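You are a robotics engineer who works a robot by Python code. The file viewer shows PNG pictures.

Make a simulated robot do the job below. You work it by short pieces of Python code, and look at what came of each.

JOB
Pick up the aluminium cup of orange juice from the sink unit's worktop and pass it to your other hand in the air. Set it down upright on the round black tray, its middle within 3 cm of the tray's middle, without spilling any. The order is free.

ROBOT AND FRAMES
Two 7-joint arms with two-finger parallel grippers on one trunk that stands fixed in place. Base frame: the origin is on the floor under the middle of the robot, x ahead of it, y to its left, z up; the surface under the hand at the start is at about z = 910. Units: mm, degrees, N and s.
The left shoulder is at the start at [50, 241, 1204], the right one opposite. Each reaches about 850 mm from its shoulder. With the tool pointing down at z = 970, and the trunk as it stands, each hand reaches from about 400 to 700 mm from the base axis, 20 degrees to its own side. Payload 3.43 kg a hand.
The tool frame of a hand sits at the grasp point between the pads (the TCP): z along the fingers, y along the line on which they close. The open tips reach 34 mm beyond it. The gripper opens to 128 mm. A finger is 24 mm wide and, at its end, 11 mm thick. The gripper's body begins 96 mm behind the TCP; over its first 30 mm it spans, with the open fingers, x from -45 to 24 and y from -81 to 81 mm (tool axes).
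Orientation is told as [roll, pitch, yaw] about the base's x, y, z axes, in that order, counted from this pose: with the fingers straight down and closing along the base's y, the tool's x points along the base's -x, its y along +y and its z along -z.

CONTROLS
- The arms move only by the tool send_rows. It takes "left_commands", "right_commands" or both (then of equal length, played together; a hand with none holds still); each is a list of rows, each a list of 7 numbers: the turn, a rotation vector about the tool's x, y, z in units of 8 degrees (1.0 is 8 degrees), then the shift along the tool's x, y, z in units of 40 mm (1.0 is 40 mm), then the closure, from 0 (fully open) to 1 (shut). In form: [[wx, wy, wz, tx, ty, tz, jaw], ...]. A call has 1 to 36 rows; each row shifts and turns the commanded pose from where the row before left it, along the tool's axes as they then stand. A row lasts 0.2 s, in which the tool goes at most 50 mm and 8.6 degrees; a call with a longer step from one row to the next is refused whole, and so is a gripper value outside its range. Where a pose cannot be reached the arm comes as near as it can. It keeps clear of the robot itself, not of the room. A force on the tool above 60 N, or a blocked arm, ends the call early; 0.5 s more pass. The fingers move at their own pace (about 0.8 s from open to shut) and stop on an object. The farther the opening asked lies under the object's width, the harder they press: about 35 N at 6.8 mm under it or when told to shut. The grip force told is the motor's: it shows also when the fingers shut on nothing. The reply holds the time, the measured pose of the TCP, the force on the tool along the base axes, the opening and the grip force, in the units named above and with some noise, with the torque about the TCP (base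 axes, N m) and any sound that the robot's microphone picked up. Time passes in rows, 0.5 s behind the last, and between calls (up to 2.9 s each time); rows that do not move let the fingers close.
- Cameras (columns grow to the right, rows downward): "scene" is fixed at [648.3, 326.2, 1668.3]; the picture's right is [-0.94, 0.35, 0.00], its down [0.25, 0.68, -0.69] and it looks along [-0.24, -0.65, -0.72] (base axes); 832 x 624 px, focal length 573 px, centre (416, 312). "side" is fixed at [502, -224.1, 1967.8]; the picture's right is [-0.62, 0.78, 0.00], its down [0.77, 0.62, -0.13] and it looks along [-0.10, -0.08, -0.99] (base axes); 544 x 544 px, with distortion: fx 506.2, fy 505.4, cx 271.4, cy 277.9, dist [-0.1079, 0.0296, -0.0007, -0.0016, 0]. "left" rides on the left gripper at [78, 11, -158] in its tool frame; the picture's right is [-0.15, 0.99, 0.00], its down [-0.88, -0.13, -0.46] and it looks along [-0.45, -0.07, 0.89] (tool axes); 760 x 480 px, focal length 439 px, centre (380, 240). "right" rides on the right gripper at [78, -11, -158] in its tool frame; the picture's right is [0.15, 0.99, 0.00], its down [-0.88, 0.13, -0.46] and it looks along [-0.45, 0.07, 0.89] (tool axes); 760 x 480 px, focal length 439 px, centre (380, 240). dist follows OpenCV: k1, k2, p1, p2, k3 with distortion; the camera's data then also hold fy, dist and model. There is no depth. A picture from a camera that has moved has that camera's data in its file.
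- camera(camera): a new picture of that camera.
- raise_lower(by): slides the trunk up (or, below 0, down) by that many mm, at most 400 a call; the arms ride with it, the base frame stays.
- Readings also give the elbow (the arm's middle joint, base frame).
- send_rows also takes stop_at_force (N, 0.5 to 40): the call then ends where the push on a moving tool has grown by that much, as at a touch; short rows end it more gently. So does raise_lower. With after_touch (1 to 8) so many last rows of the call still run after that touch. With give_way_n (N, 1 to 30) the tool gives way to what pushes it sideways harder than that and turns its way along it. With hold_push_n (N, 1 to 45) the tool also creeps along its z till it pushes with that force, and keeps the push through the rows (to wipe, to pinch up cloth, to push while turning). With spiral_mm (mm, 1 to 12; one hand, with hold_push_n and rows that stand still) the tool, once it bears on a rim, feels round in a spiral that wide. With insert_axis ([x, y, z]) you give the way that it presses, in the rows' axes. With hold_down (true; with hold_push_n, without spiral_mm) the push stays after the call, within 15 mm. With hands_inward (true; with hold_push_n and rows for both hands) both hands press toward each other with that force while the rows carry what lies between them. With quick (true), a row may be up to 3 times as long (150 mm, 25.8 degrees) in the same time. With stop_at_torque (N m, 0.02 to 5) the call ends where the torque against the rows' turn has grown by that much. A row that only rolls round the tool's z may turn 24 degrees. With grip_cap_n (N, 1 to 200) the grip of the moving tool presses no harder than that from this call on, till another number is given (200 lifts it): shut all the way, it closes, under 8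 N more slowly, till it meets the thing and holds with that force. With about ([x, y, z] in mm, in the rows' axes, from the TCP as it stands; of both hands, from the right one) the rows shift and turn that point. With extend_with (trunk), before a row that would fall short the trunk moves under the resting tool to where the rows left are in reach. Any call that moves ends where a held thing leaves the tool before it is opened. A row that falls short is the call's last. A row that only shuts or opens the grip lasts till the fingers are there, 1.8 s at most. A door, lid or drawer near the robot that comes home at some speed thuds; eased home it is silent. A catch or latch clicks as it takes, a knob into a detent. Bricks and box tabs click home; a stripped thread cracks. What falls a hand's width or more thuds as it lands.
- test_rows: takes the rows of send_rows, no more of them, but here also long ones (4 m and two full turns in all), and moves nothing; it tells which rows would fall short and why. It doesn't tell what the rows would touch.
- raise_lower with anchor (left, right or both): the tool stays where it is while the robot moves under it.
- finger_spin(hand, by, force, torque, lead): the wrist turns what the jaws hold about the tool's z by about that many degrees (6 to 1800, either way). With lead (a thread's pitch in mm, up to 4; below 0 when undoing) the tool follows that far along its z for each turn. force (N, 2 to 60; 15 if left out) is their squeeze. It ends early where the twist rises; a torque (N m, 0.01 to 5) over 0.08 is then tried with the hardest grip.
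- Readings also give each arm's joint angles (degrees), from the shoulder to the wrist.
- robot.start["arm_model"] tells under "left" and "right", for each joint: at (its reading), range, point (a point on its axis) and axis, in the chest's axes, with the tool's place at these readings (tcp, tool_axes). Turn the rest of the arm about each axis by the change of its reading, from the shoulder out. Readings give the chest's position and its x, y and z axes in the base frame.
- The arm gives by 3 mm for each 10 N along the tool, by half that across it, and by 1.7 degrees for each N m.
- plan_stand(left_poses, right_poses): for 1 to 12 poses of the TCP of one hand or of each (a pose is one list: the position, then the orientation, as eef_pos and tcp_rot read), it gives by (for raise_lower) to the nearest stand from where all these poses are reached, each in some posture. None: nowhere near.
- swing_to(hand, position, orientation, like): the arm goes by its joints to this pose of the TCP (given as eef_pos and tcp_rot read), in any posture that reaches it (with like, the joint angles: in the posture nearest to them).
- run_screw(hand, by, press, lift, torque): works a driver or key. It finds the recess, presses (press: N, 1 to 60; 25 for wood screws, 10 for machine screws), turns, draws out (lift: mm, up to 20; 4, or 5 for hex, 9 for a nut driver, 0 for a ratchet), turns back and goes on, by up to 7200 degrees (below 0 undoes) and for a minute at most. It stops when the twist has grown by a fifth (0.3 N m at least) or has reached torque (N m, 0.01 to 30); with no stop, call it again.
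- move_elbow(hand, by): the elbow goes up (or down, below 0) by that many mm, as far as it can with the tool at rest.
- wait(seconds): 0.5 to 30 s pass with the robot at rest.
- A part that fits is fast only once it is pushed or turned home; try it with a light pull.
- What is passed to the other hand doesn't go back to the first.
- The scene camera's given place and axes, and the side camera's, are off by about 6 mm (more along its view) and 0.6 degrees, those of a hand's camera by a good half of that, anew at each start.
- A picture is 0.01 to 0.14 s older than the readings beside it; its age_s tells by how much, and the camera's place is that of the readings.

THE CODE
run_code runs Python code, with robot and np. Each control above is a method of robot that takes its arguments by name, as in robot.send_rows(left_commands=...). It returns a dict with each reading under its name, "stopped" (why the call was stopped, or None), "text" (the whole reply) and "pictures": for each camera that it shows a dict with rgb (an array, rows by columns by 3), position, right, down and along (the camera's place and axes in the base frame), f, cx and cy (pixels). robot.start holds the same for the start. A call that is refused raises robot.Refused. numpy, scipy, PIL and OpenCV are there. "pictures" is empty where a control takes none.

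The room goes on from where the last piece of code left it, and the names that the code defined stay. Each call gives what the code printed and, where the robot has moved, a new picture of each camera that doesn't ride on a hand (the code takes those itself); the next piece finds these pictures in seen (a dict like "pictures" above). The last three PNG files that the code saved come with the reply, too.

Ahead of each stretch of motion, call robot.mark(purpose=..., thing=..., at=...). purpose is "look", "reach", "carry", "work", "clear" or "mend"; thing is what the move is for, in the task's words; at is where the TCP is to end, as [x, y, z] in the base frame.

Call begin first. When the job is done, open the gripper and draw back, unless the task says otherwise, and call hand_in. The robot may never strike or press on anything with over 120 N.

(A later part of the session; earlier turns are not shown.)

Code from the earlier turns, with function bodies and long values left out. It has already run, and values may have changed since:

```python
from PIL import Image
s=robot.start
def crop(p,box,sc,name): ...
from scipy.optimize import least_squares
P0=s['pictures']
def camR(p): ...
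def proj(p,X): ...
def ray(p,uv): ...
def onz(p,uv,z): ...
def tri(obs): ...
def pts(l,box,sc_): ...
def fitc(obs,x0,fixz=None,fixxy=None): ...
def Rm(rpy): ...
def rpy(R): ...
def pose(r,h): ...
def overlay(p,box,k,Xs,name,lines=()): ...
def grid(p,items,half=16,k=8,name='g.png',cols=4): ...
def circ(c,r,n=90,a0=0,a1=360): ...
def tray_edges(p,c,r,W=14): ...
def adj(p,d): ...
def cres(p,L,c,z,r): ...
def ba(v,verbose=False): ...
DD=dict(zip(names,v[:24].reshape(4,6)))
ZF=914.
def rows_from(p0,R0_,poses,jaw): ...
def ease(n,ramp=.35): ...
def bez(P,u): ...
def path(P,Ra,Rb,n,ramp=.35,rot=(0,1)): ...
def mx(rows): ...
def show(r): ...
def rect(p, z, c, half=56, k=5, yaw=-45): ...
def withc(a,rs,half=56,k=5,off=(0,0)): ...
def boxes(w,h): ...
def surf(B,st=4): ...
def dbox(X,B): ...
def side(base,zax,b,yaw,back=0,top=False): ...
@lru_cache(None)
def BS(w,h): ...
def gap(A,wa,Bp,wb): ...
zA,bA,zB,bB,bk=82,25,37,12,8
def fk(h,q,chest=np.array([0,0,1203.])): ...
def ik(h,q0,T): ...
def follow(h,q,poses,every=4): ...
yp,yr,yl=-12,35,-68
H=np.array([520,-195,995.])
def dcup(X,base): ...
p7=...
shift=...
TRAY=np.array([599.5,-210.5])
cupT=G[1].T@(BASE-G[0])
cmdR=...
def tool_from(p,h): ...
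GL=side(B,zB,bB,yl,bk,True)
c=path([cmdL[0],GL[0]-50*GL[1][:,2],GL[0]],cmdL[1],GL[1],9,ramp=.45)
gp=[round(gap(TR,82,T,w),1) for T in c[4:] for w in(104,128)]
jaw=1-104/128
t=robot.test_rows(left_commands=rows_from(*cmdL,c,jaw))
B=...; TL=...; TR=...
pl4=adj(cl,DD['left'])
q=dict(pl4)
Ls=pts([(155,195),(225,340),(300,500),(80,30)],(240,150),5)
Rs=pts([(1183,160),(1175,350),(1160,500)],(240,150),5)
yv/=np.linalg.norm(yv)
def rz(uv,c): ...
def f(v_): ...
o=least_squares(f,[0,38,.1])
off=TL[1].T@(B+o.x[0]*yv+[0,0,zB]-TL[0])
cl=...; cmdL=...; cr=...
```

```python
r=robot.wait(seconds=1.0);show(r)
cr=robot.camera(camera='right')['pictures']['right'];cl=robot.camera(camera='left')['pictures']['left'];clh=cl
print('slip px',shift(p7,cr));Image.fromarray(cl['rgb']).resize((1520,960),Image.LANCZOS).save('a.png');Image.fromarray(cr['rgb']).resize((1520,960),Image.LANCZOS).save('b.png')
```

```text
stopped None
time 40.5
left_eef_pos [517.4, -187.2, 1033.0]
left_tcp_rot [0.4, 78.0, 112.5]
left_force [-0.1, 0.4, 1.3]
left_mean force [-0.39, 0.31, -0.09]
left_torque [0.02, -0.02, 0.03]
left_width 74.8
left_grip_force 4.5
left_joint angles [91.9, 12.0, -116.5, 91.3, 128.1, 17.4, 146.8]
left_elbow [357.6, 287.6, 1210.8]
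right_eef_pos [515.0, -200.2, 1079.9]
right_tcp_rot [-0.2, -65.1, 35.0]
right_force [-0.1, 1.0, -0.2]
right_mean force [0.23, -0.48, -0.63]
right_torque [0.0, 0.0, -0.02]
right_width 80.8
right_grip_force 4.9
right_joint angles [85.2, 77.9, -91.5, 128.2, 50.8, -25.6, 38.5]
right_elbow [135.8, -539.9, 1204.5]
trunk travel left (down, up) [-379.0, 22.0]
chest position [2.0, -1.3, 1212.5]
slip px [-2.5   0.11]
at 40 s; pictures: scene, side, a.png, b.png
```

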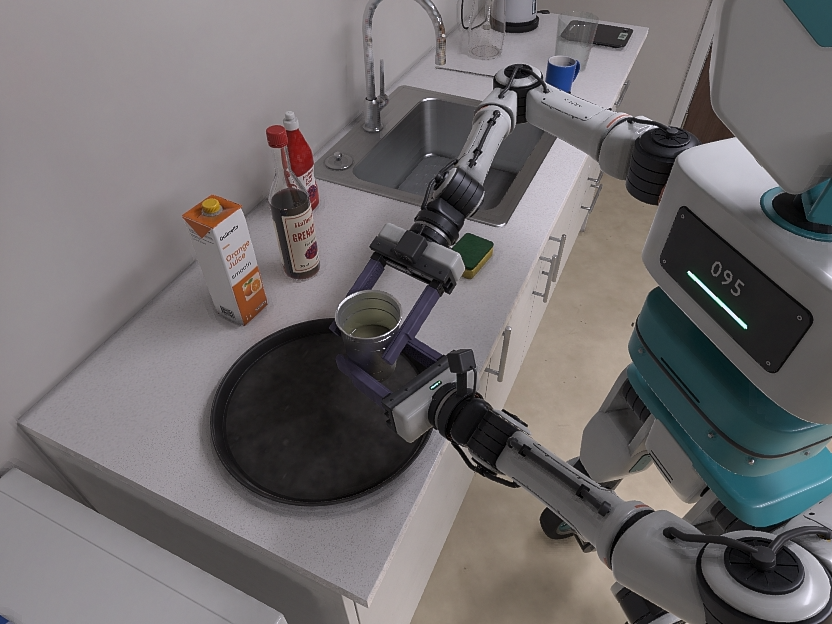

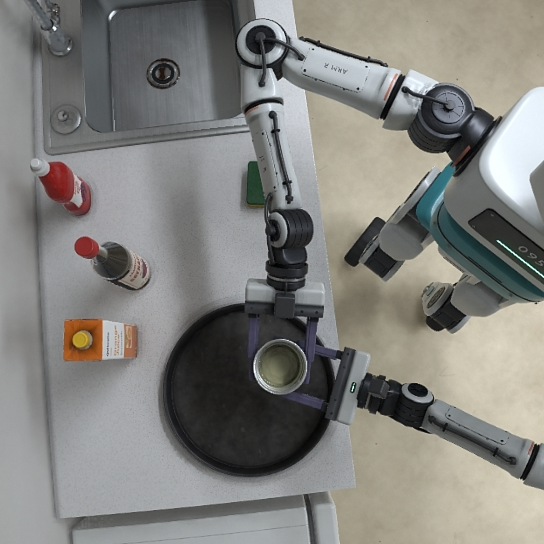

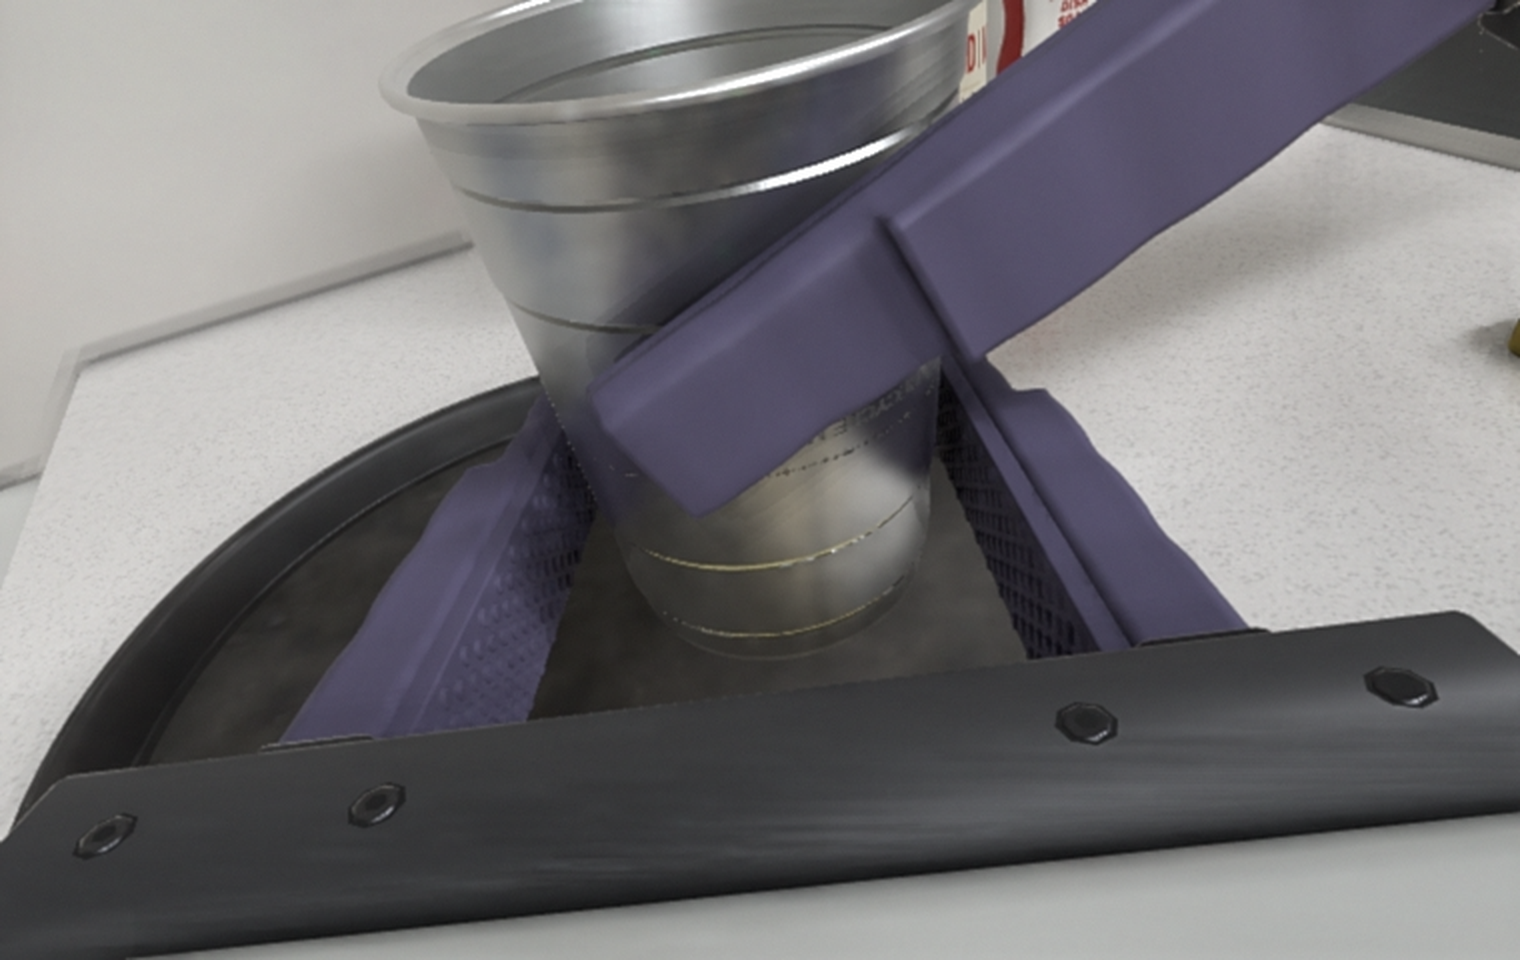

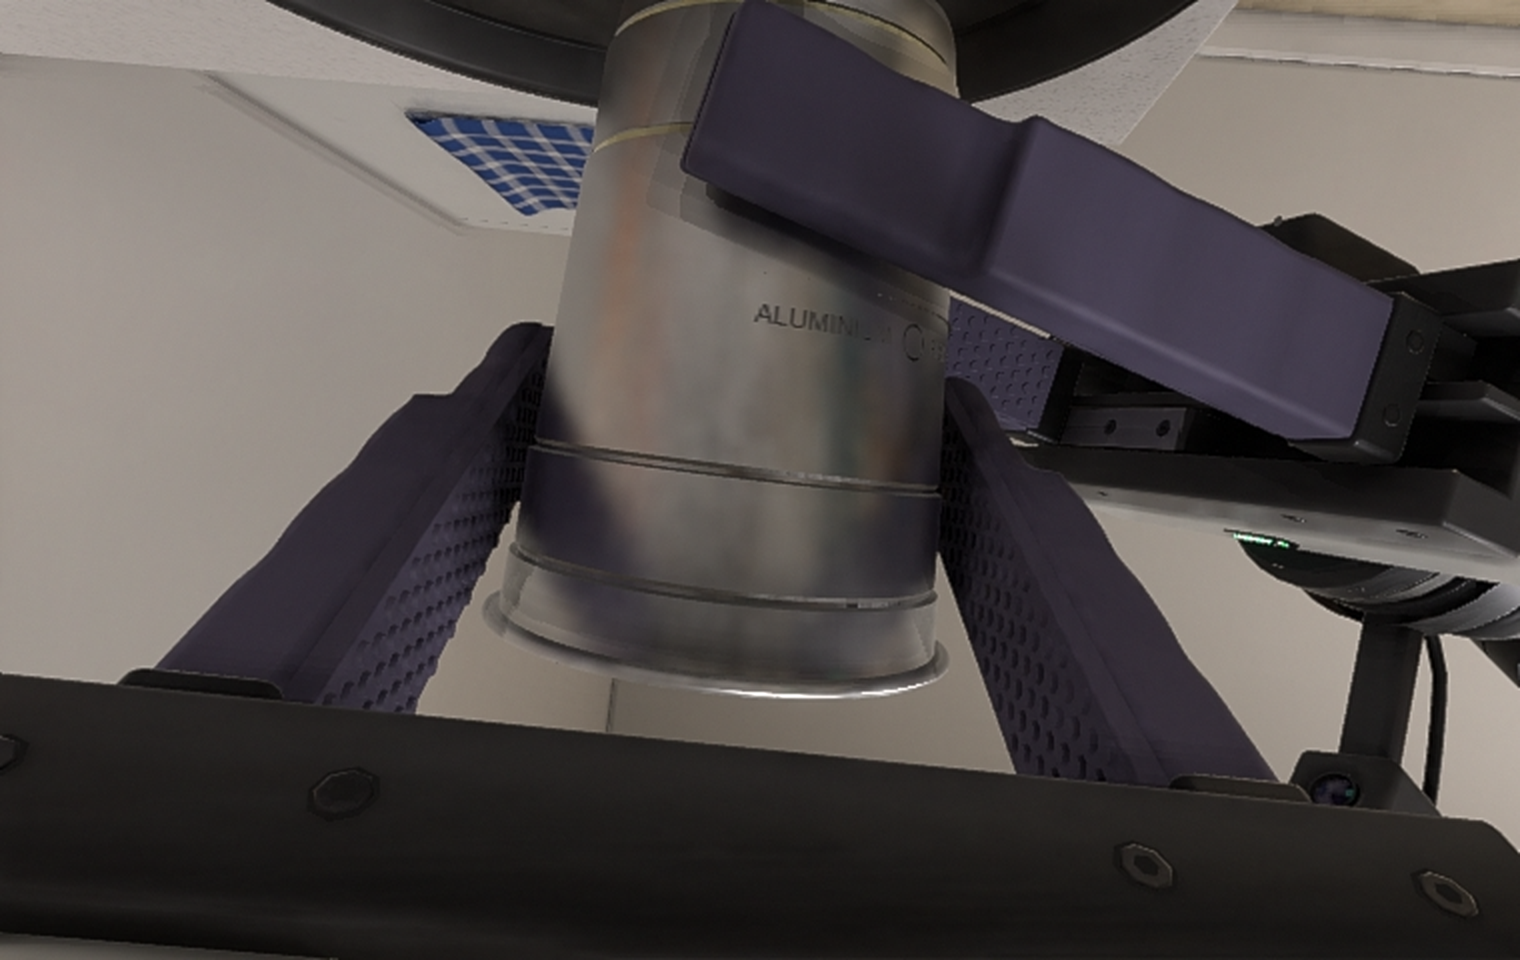

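```python
backR=side(H,zA,bA,yr,bk+105)
robot.mark(purpose='clear',thing='aluminium cup of orange juice',at=backR[0].tolist())
j=1-87/128
r=robot.send_rows(right_commands=[[0,0,0,0,0,0,j]]*4);show(r)
cr=robot.camera(camera='right')['pictures']['right'];cl=robot.camera(camera='left')['pictures']['left']
print('slip px left cam',shift(clh,cl,(330,265,450,335)));Image.fromarray(cl['rgb']).resize((1520,960),Image.LANCZOS).save('a.png');Image.fromarray(cr['rgb']).resize((1520,960),Image.LANCZOS).save('b.png')
```

```text
stopped None
time 41.6
left_eef_pos [517.6, -186.4, 1033.4]
left_tcp_rot [0.7, 78.1, 112.5]
left_force [0.5, 0.1, -0.6]
left_mean force [-0.19, 0.19, -0.05]
left_torque [0.02, 0.01, 0.01]
left_width 74.4
left_grip_force 3.8
left_joint angles [91.9, 12.0, -116.5, 91.3, 128.2, 17.3, 146.8]
left_elbow [357.6, 287.6, 1210.8]
right_eef_pos [515.2, -200.2, 1079.8]
right_tcp_rot [-0.2, -65.1, 35.0]
right_force [0.0, -0.4, 0.7]
right_mean force [0.09, 0.03, -0.09]
right_torque [-0.01, -0.01, -0.01]
right_width 87.0
right_grip_force 0.0
right_joint angles [85.2, 77.9, -91.5, 128.2, 50.9, -25.6, 38.4]
right_elbow [135.8, -539.9, 1204.5]
right joints allow a turn about the tool's z of [140.0, -240.0]
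trunk travel left (down, up) [-379.0, 22.0]
chest position [2.0, -1.3, 1212.5]
slip px left cam [ 1.95 -0.21]
at 42 s; pictures: scene, side, a.png, b.png
```

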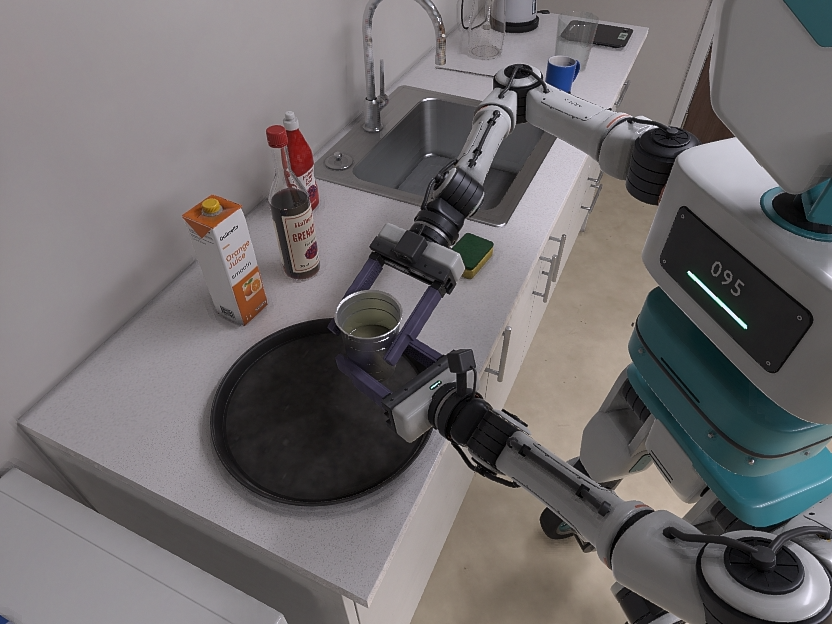

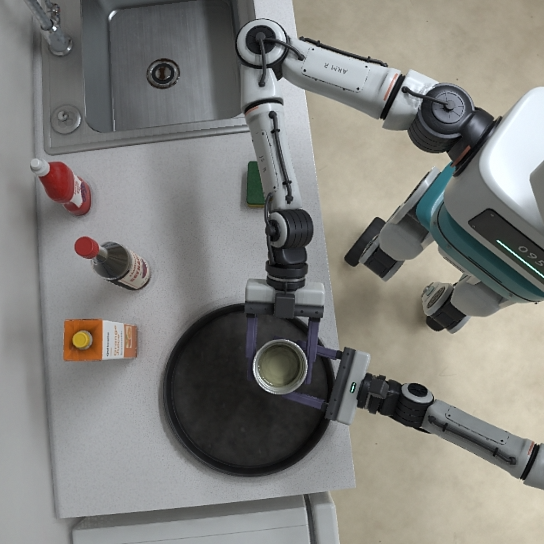

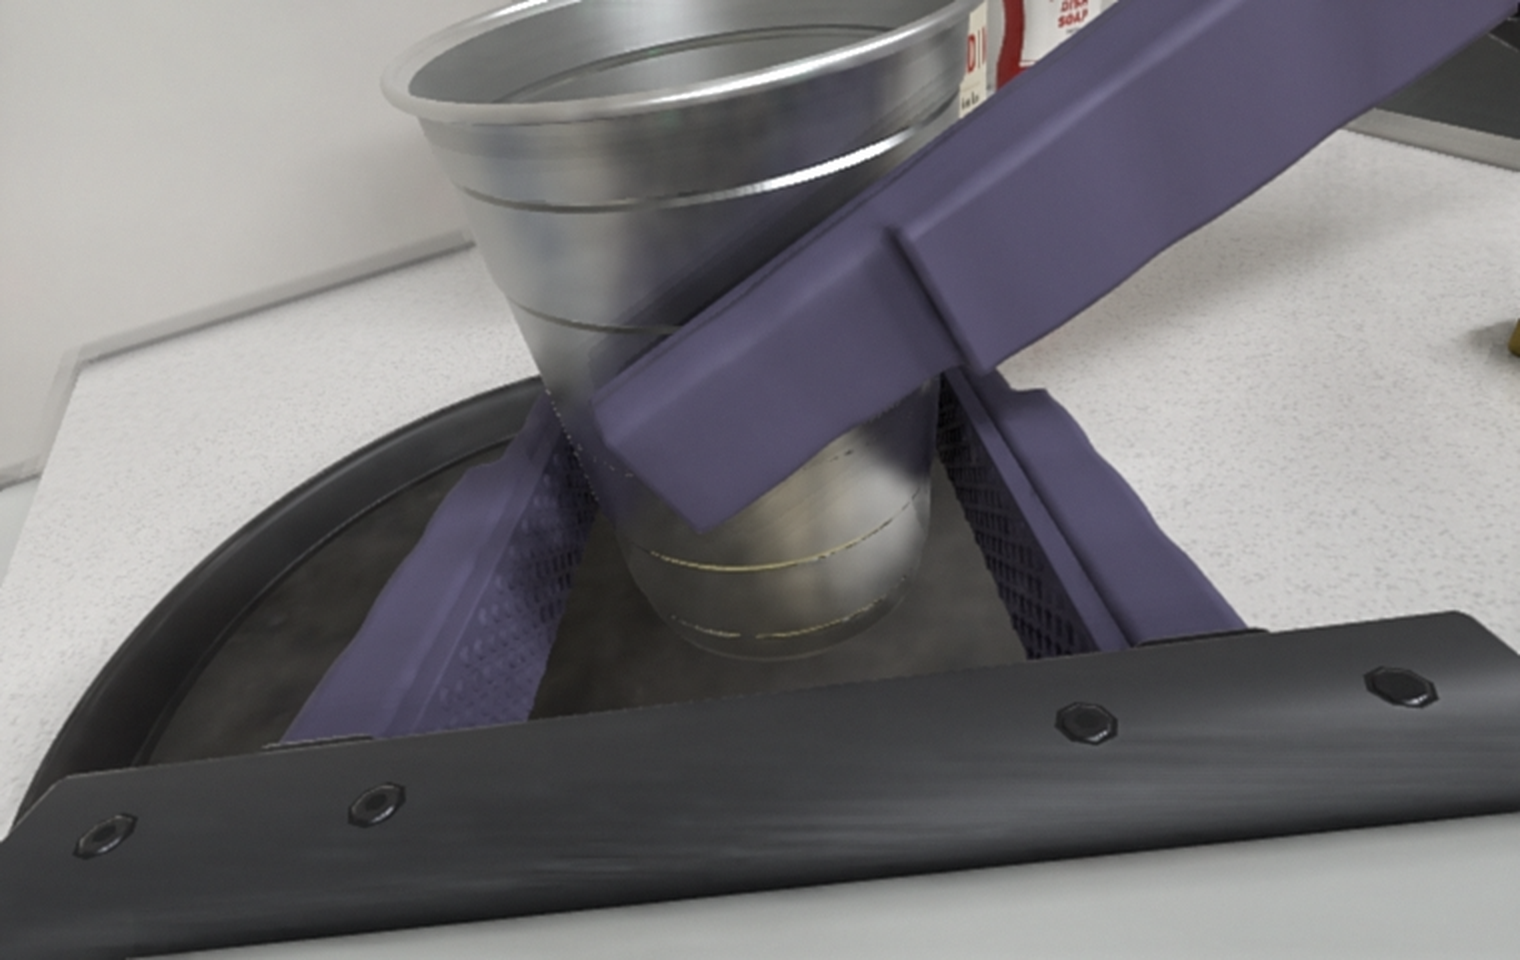

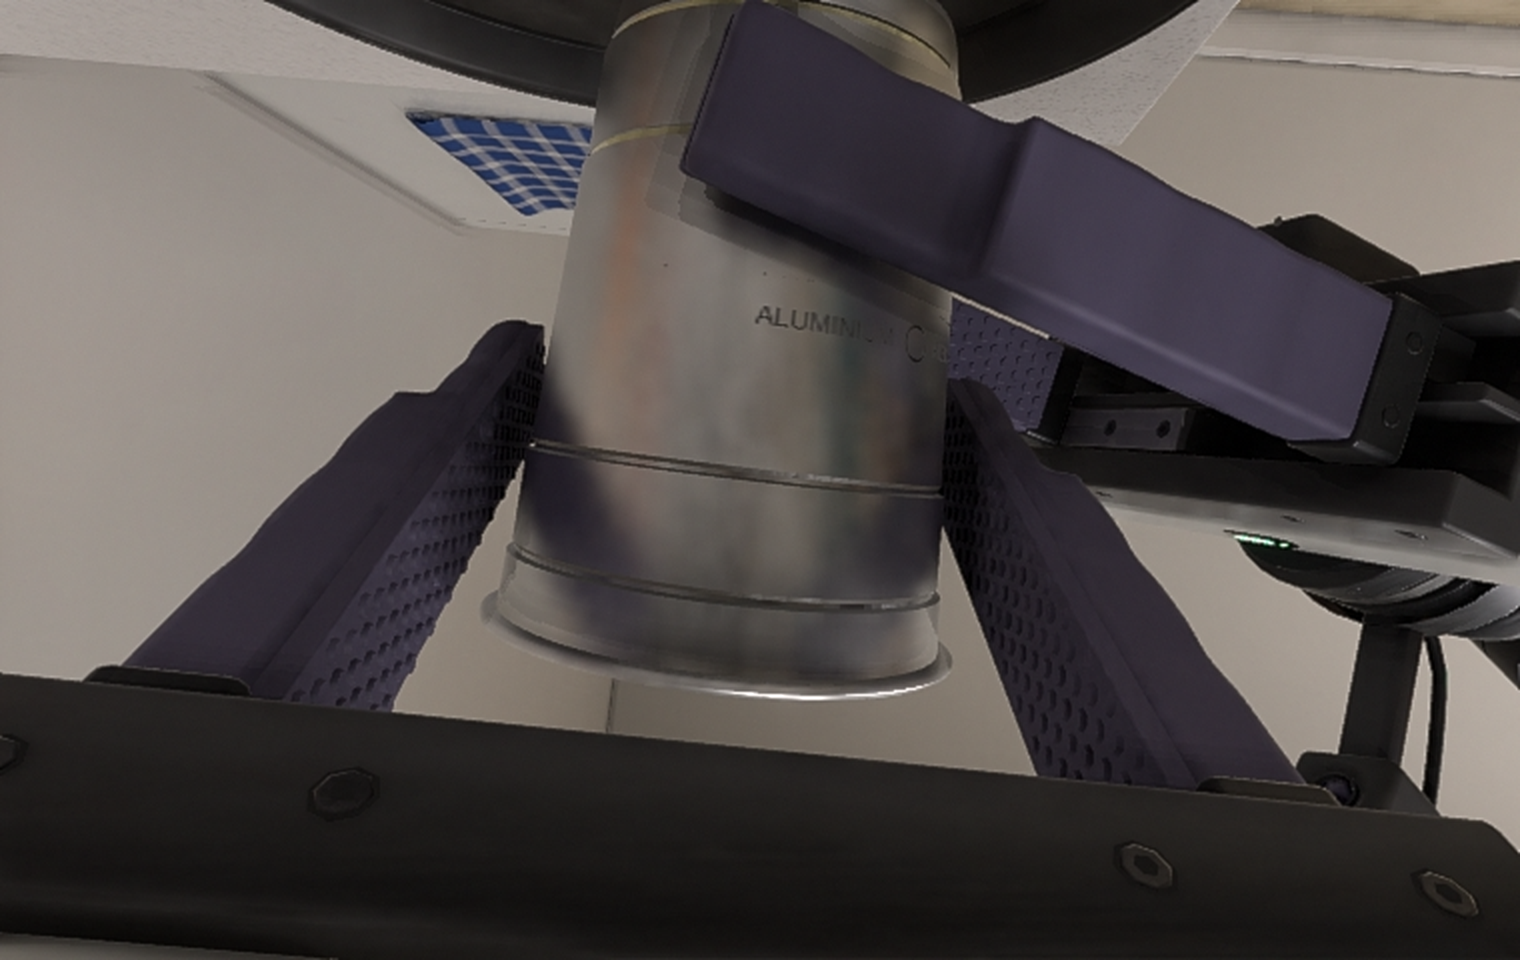

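```python
cl0=cl;cr0=cr
r=robot.wait(seconds=2.0);print(r['text'])
cr=robot.camera(camera='right')['pictures']['right'];cl=robot.camera(camera='left')['pictures']['left']
print('slip px left cam',shift(cl0,cl,(330,265,450,335)),'right cam',shift(cr0,cr))
crop(robot.camera(camera='side')['pictures']['side'],(235,320,335,420),9,'a.png')
crop(robot.camera(camera='scene')['pictures']['scene'],(315,270,445,400),7,'b.png')
```

```text
time: 43.6
left_eef_pos: [517.6, -186.4, 1033.4]
left_tcp_rot: [0.7, 78.1, 112.5]
left_force: [0.6, 0.3, -0.9]
left_mean force: [0.0, -0.19, -0.03]
left_torque: [0.01, 0.01, -0.02]
left_width: 74.4
left_grip_force: 3.3
left_joint angles: [91.9, 12.0, -116.5, 91.3, 128.1, 17.3, 146.8]
left_elbow: [357.6, 287.6, 1210.8]
right_eef_pos: [515.2, -200.2, 1079.8]
right_tcp_rot: [-0.2, -65.1, 35.0]
right_force: [0.1, 0.3, 0.3]
right_mean force: [-0.03, -0.1, 0.06]
right_torque: [0.01, -0.01, -0.01]
right_width: 87.0
right_grip_force: 0.0
right_joint angles: [85.2, 77.9, -91.5, 128.2, 50.9, -25.6, 38.4]
right_elbow: [135.8, -539.9, 1204.5]
trunk travel left (down, up): [-379.0, 22.0]
chest position: [2.0, -1.3, 1212.5]
chest axes: [[1.0, 0.0, -0.0002], [0.0, 1.0, 0.0001], [0.0002, -0.0001, 1.0]]
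slip px left cam [-0.09  0.17] right cam [0.09 0.08]
at 44 s; pictures: scene, side, a.png, b.png
```

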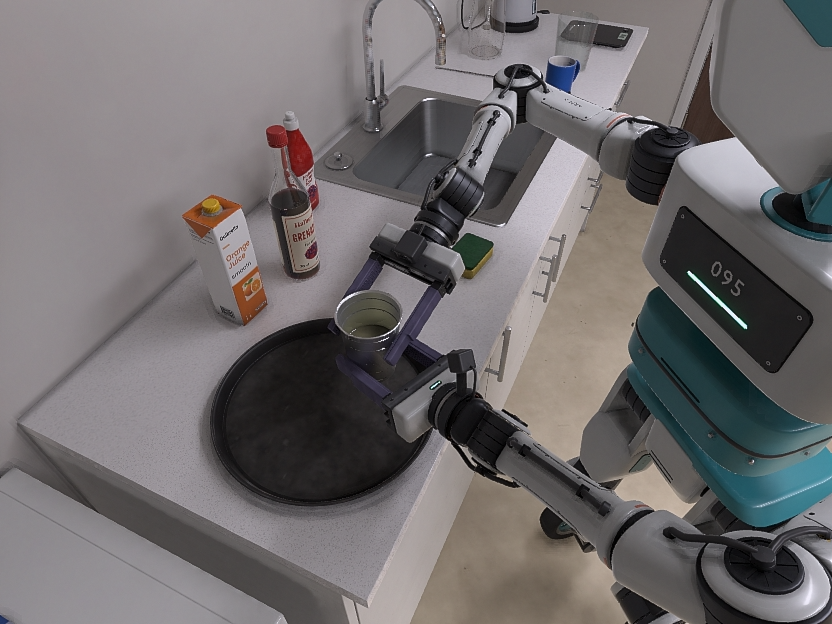

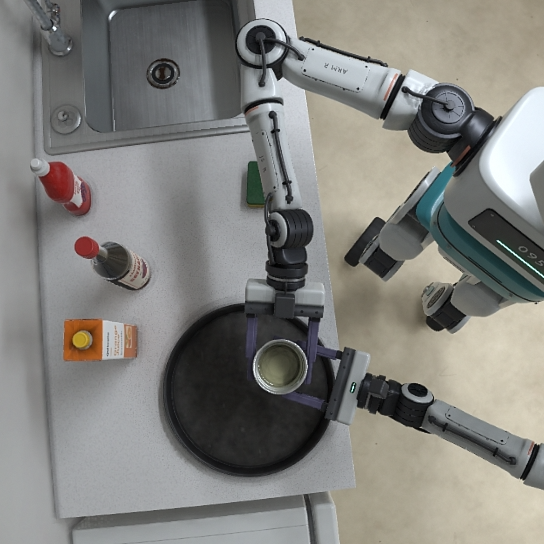

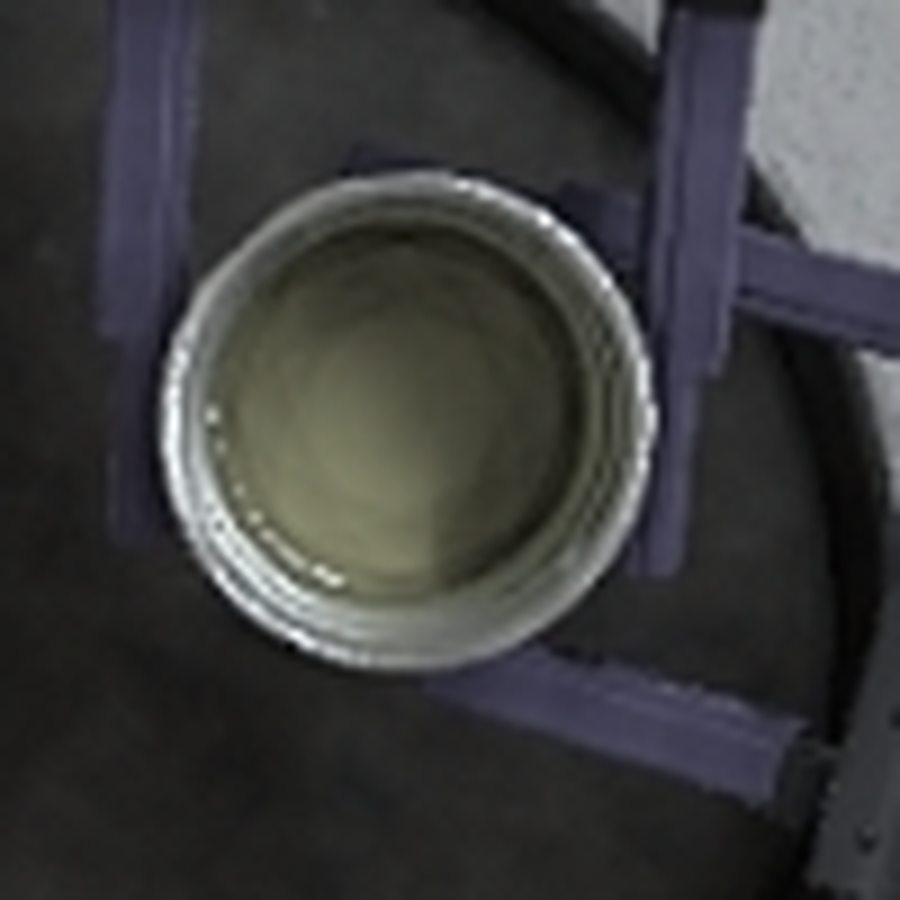

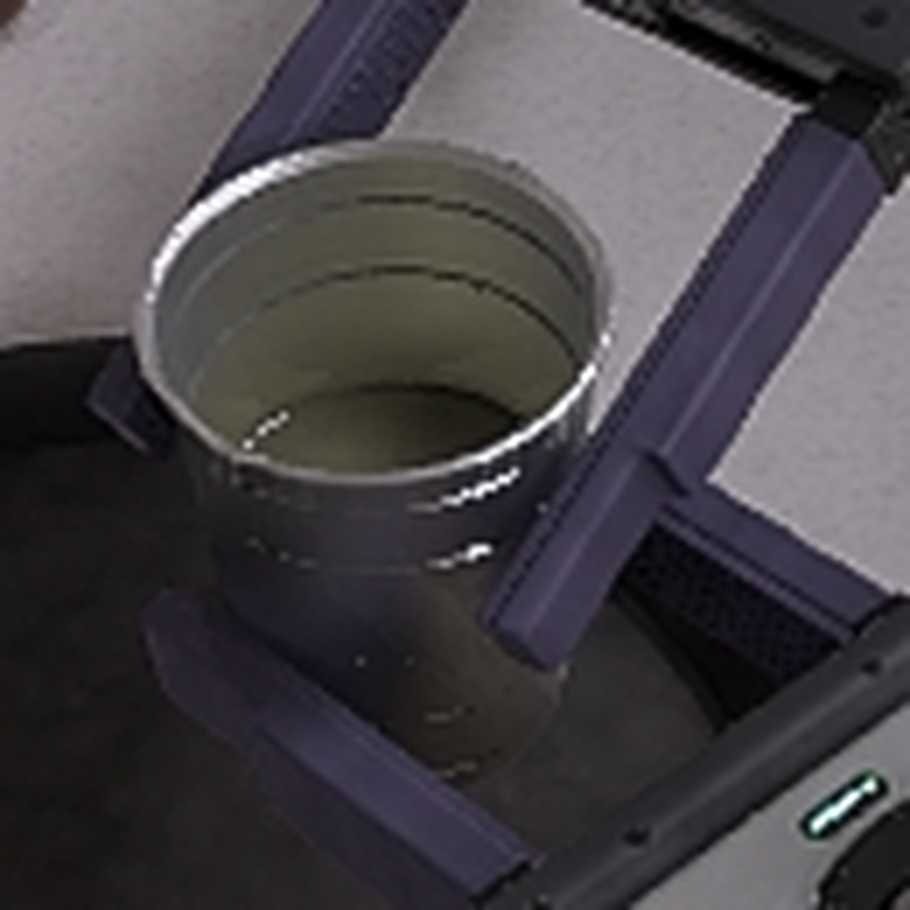

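```python
cl0=cl;cr0=cr
a=path([cmdL[0],cmdL[0]+[0,0,4]],cmdL[1],cmdL[1],3,ramp=.5)
robot.mark(purpose='carry',thing='aluminium cup of orange juice',at=a[-1][0].tolist())
r=robot.send_rows(left_commands=rows_from(*cmdL,a,1)+[[0,0,0,0,0,0,1]]*3);cmdL=a[-1];show(r)
cr=robot.camera(camera='right')['pictures']['right'];cl=robot.camera(camera='left')['pictures']['left']
print('shift px left cam',shift(cl0,cl,(330,270,450,335)),shift(cl0,cl,(190,10,330,120)),'right cam',shift(cr0,cr))
Image.fromarray(cl['rgb']).resize((1520,960),Image.LANCZOS).save('a.png');Image.fromarray(cr['rgb']).resize((1520,960),Image.LANCZOS).save('b.png')
```

```text
stopped None
time 44.9
left_eef_pos [516.8, -187.3, 1034.8]
left_tcp_rot [0.6, 78.1, 112.5]
left_force [-0.3, 0.3, -1.5]
left_mean force [-0.04, -0.39, -2.1]
left_torque [0.02, 0.01, -0.02]
left_width 74.4
left_grip_force 3.9
left_joint angles [92.4, 11.7, -116.6, 91.3, 128.8, 17.4, 146.7]
left_elbow [353.5, 287.2, 1213.2]
right_eef_pos [515.2, -200.2, 1079.8]
right_tcp_rot [-0.2, -65.1, 35.0]
right_force [-0.5, 0.2, -0.1]
right_mean force [-0.24, 0.31, -0.25]
right_torque [-0.01, 0.0, 0.0]
right_width 87.0
right_grip_force 0.1
right_joint angles [85.2, 77.9, -91.5, 128.2, 50.9, -25.6, 38.4]
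right_elbow [135.8, -539.9, 1204.5]
left joints allow a turn about the tool's z of [350.0, -70.0]
trunk travel left (down, up) [-379.0, 22.0]
chest position [2.0, -1.3, 1212.5]
shift px left cam [ 0.05 -0.03] [-0.1   0.02] right cam [-4.84  7.8 ]
at 45 s; pictures: scene, side, a.png, b.png
```

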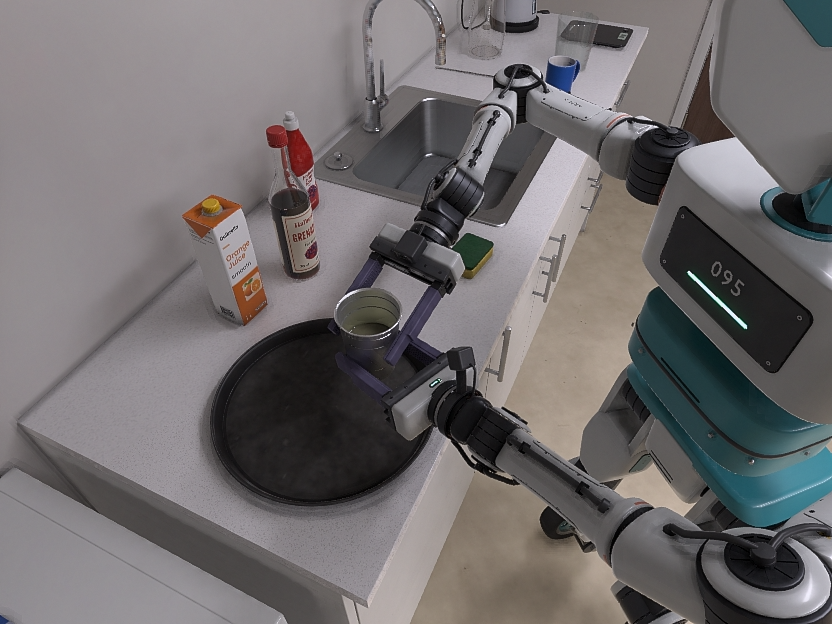

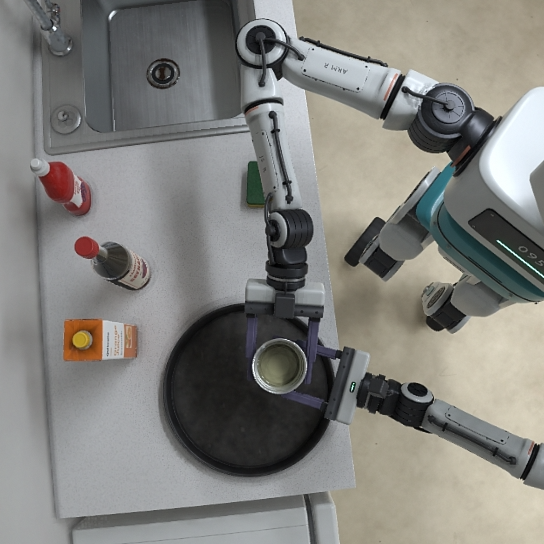

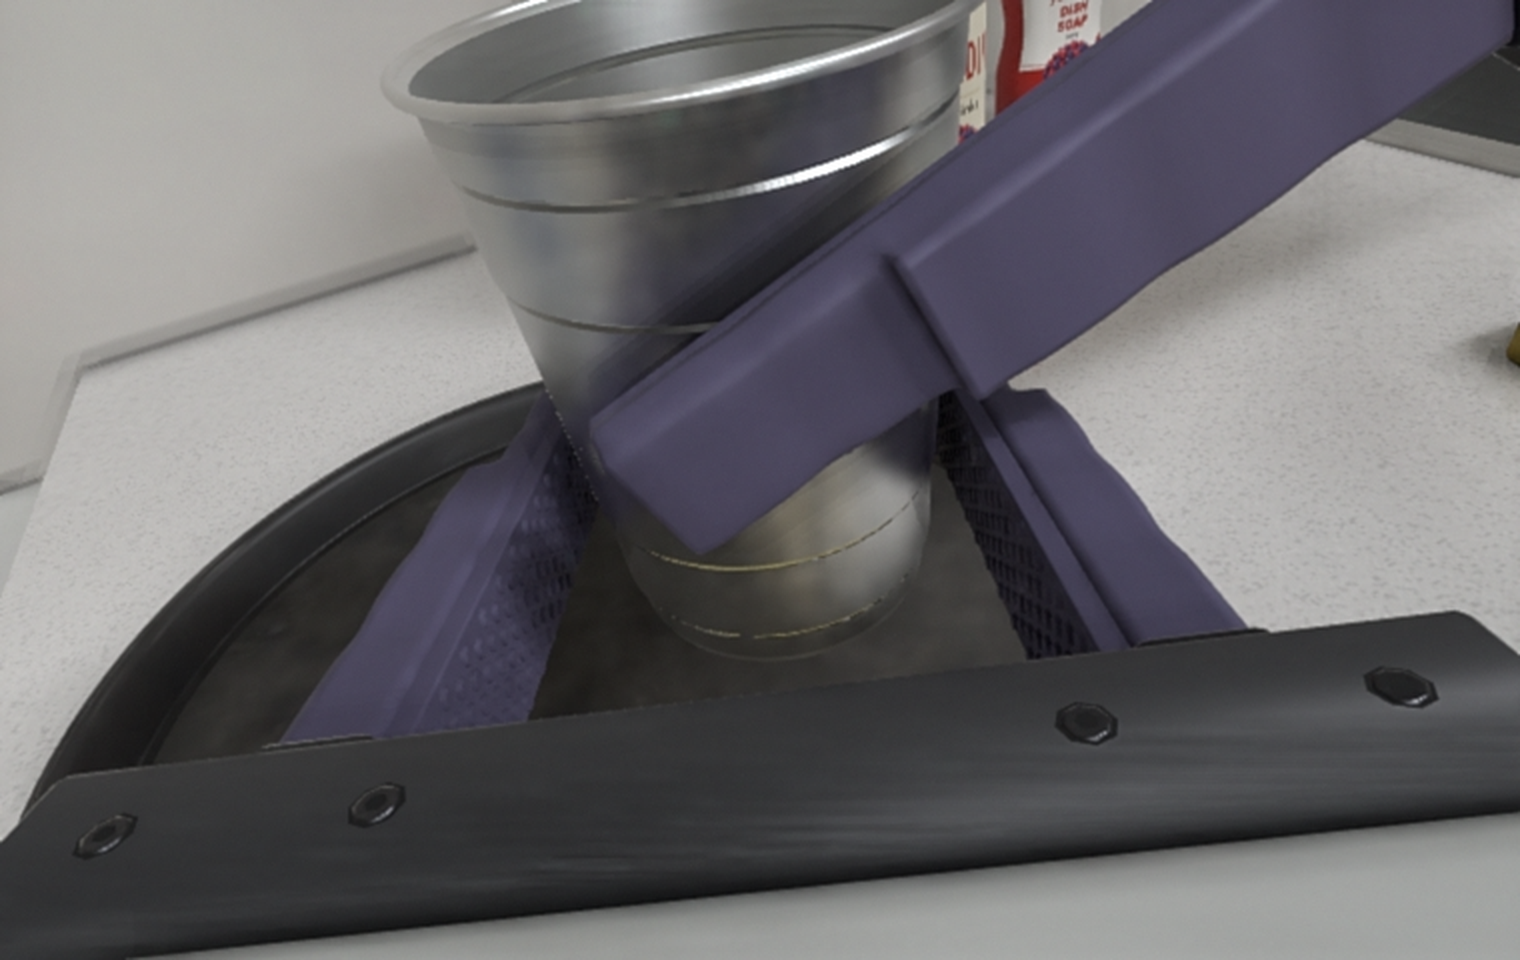

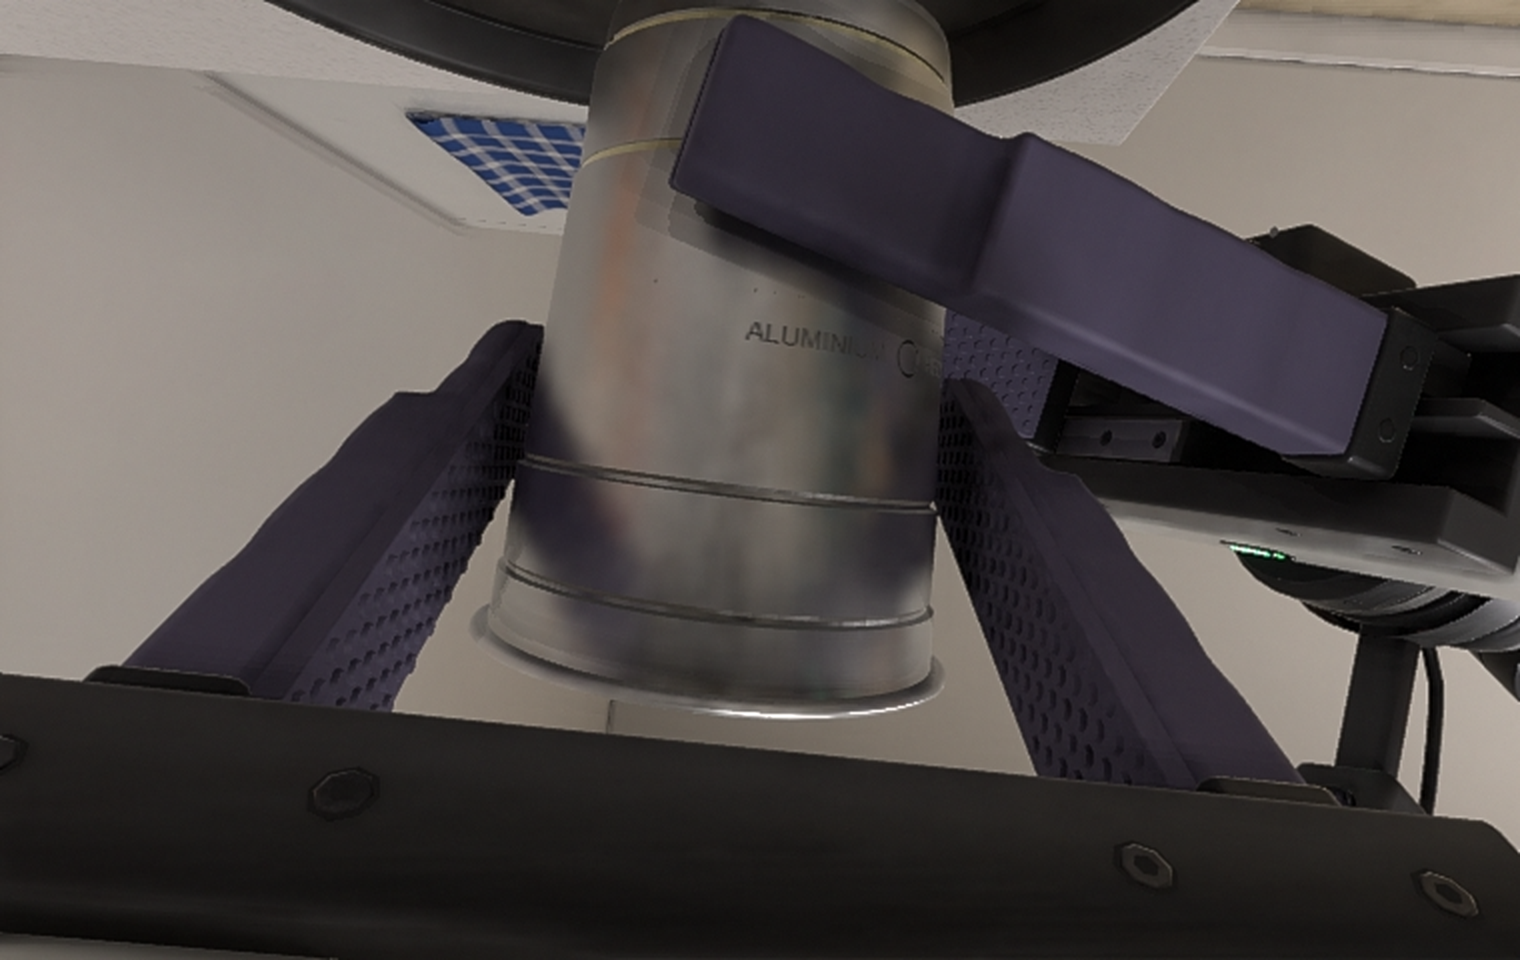

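```python
TR=tool_from(cr,'right');TL=tool_from(cl,'left')
Rl0=tool_from(clh,'left')[1];upL=Rl0.T@[0,0,1.]
baseL=np.array([1.8,0,10.7])-zB*upL      # cup's base in the left tool frame
Bn=TL[0]+TL[1]@baseL;print('cup base now',Bn.round(1),'TL',TL[0].round(1),'cmd',cmdL[0].round(1),'up',(TL[1]@upL).round(3))
N=17
zr=cmdR[1][:,2]
endR=cmdR[0]-125*zr+[0,-45,25]
aR=[cmdR]*2+path([cmdR[0],cmdR[0]-85*zr+[0,0,3],cmdR[0]-110*zr+[0,-5,5],endR],cmdR[1],cmdR[1],10,ramp=.4);aR+=[aR[-1]]*(N+3-len(aR))
jR=[1-98/128]*8+[0]*(len(aR)-8)
hovL=np.r_[TRAY,ZF+7]-cmdL[1]@baseL
aL=[cmdL]*8+path([cmdL[0],np.r_[hovL[:2],cmdL[0][2]-15],hovL],cmdL[1],cmdL[1],12,ramp=.45)
dR=TR[0]-cmdR[0];dL=TL[0]-cmdL[0]
for i,(A,Bq) in enumerate(zip(aR,aL)):
    w=98 if i<8 else 128;A=(A[0]+dR,A[1]);Bq=(Bq[0]+dL,Bq[1])
    print(i,round(gap(A,w,Bq,74),1),round(dcup(surf(boxes(w,'right'),3)@A[1].T+A[0],Bq[0]+Bq[1]@baseL),1),end=' | ')
rR=rows_from(*cmdR,aR,jR);rL=rows_from(*cmdL,aL,1);print(mx(rR),mx(rL))
print(robot.test_rows(left_commands=rL,right_commands=rR)['text'])
X=surf(boxes(74,'left'),3)@cmdL[1].T+hovL-[0,0,7];rr=np.hypot(*(X[:,:2]-TRAY).T)
print('lowest over floor',X[rr<157,2].min()-ZF,'over rim',X[(rr>157)&(rr<177),2].min()-932)
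```

```text
cup base now [ 523.2 -196.1  996.4] TL [ 519.2 -186.1 1033.8] cmd [ 515.8 -188.7 1037. ] up [ 0.002 -0.001  1.   ]
0 9.9 3.2 | 1 9.9 3.2 | 2 10.0 3.2 | 3 12.8 3.4 | 4 14.3 3.5 | 5 22.4 8.5 | 6 39.7 20.3 | 7 63.7 38.8 | 8 85.5 63.0 | 9 104.5 77.7 | 10 114.5 90.5 | 11 119.6 103.7 | 12 127.1 119.9 | 13 138.2 134.2 | 14 151.6 145.2 | 15 164.9 155.6 | 16 175.1 163.7 | 17 181.3 168.5 | 18 183.8 170.5 | 19 184.2 170.8 | (np.float64(0.0), np.float64(27.9), 20) (np.float64(0.0), np.float64(18.7), 20)
every row is in reach
lowest over floor 11.450539815835782 over rim 2.489227006123656
at 45 s; pictures: scene, side
```

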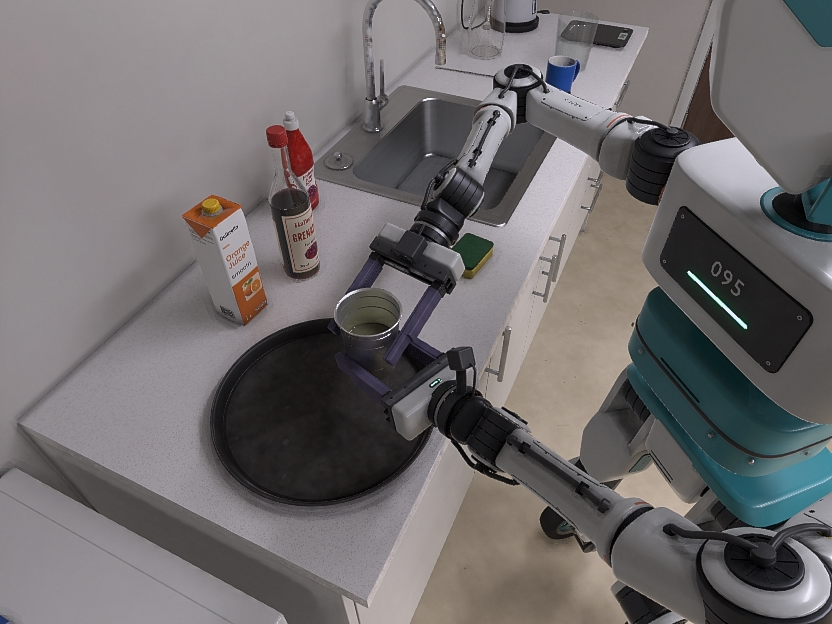

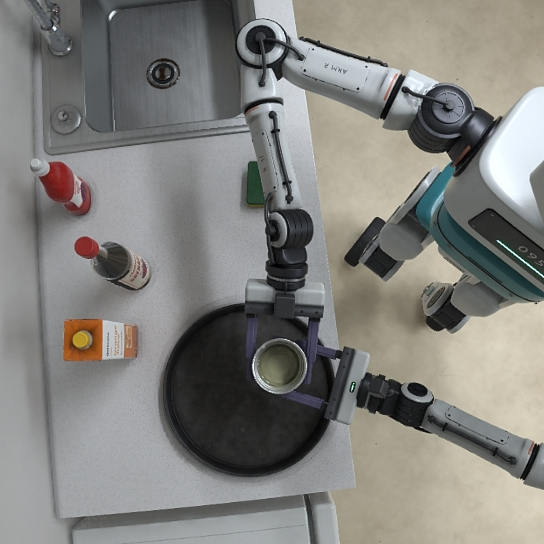

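```python
jR=[1-102/128]*8+[0]*(len(aR)-8)
hovL=np.r_[TRAY,ZF+10]-cmdL[1]@baseL
aL=[cmdL]*8+path([cmdL[0],np.r_[hovL[:2],cmdL[0][2]-15],hovL],cmdL[1],cmdL[1],12,ramp=.45)
rR=rows_from(*cmdR,aR,jR);rL=rows_from(*cmdL,aL,1)
robot.mark(purpose='carry',thing='aluminium cup of orange juice',at=(hovL-[0,0,10]).tolist())
r=robot.send_rows(left_commands=rL,right_commands=rR);cmdL=aL[-1];cmdR=aR[-1];show(r);print(hovL)
cl1=cl
cr=robot.camera(camera='right')['pictures']['right'];cl=robot.camera(camera='left')['pictures']['left']
print('shift px left cam',shift(cl1,cl,(190,10,330,120)))
TL=tool_from(cl,'left');Bn=TL[0]+TL[1]@baseL;print('cup base',Bn.round(1))
cs_=np.vstack([circ(Bn+[0,0,115.5],47,24),circ(Bn+[0,0,2],33,24),circ([*TRAY,932],174,72),circ([*TRAY,ZF],157,72)])
overlay(adj(cl,DD['left']),(0,0,760,480),2,cs_,'a.png');overlay(adj(cr,DD['right']),(0,0,760,480),2,cs_,'b.png')
overlay(adj(robot.camera(camera='scene')['pictures']['scene'],DD['scene']),(200,300,520,540),4,cs_,'c.png')
```

```text
stopped None
time 49.5
left_eef_pos [596.0, -198.2, 959.1]
left_tcp_rot [0.7, 77.9, 113.0]
left_force [0.1, 0.0, -1.7]
left_torque [0.03, 0.02, -0.03]
left_width 74.4
left_grip_force 3.7
left_joint angles [56.0, 3.3, -69.7, 60.2, 111.9, -18.3, 118.3]
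left_elbow [313.1, 240.9, 1040.0]
right_eef_pos [422.0, -310.0, 1158.2]
right_tcp_rot [-0.3, -65.1, 35.2]
right_force [0.7, -0.1, -0.1]
right_torque [0.04, 0.02, 0.02]
right_width 128.0
right_grip_force 0.1
right_joint angles [95.4, 108.1, -82.3, 133.2, 111.7, -36.6, -15.4]
right_elbow [-28.1, -540.3, 1202.4]
left joints allow a turn about the tool's z of [290.0, -90.0]
right joints allow a turn about the tool's z of [230.0, -160.0]
trunk travel left (down, up) [-379.0, 22.0]
chest position [0.6, 0.4, 1205.0]
[ 595.46750011 -200.4908902   961.46395473]
shift px left cam [ 0.03 -0.16]
cup base [ 602.4 -206.   921.5]
at 50 s; pictures: scene, side, a.png, b.png, c.png
```

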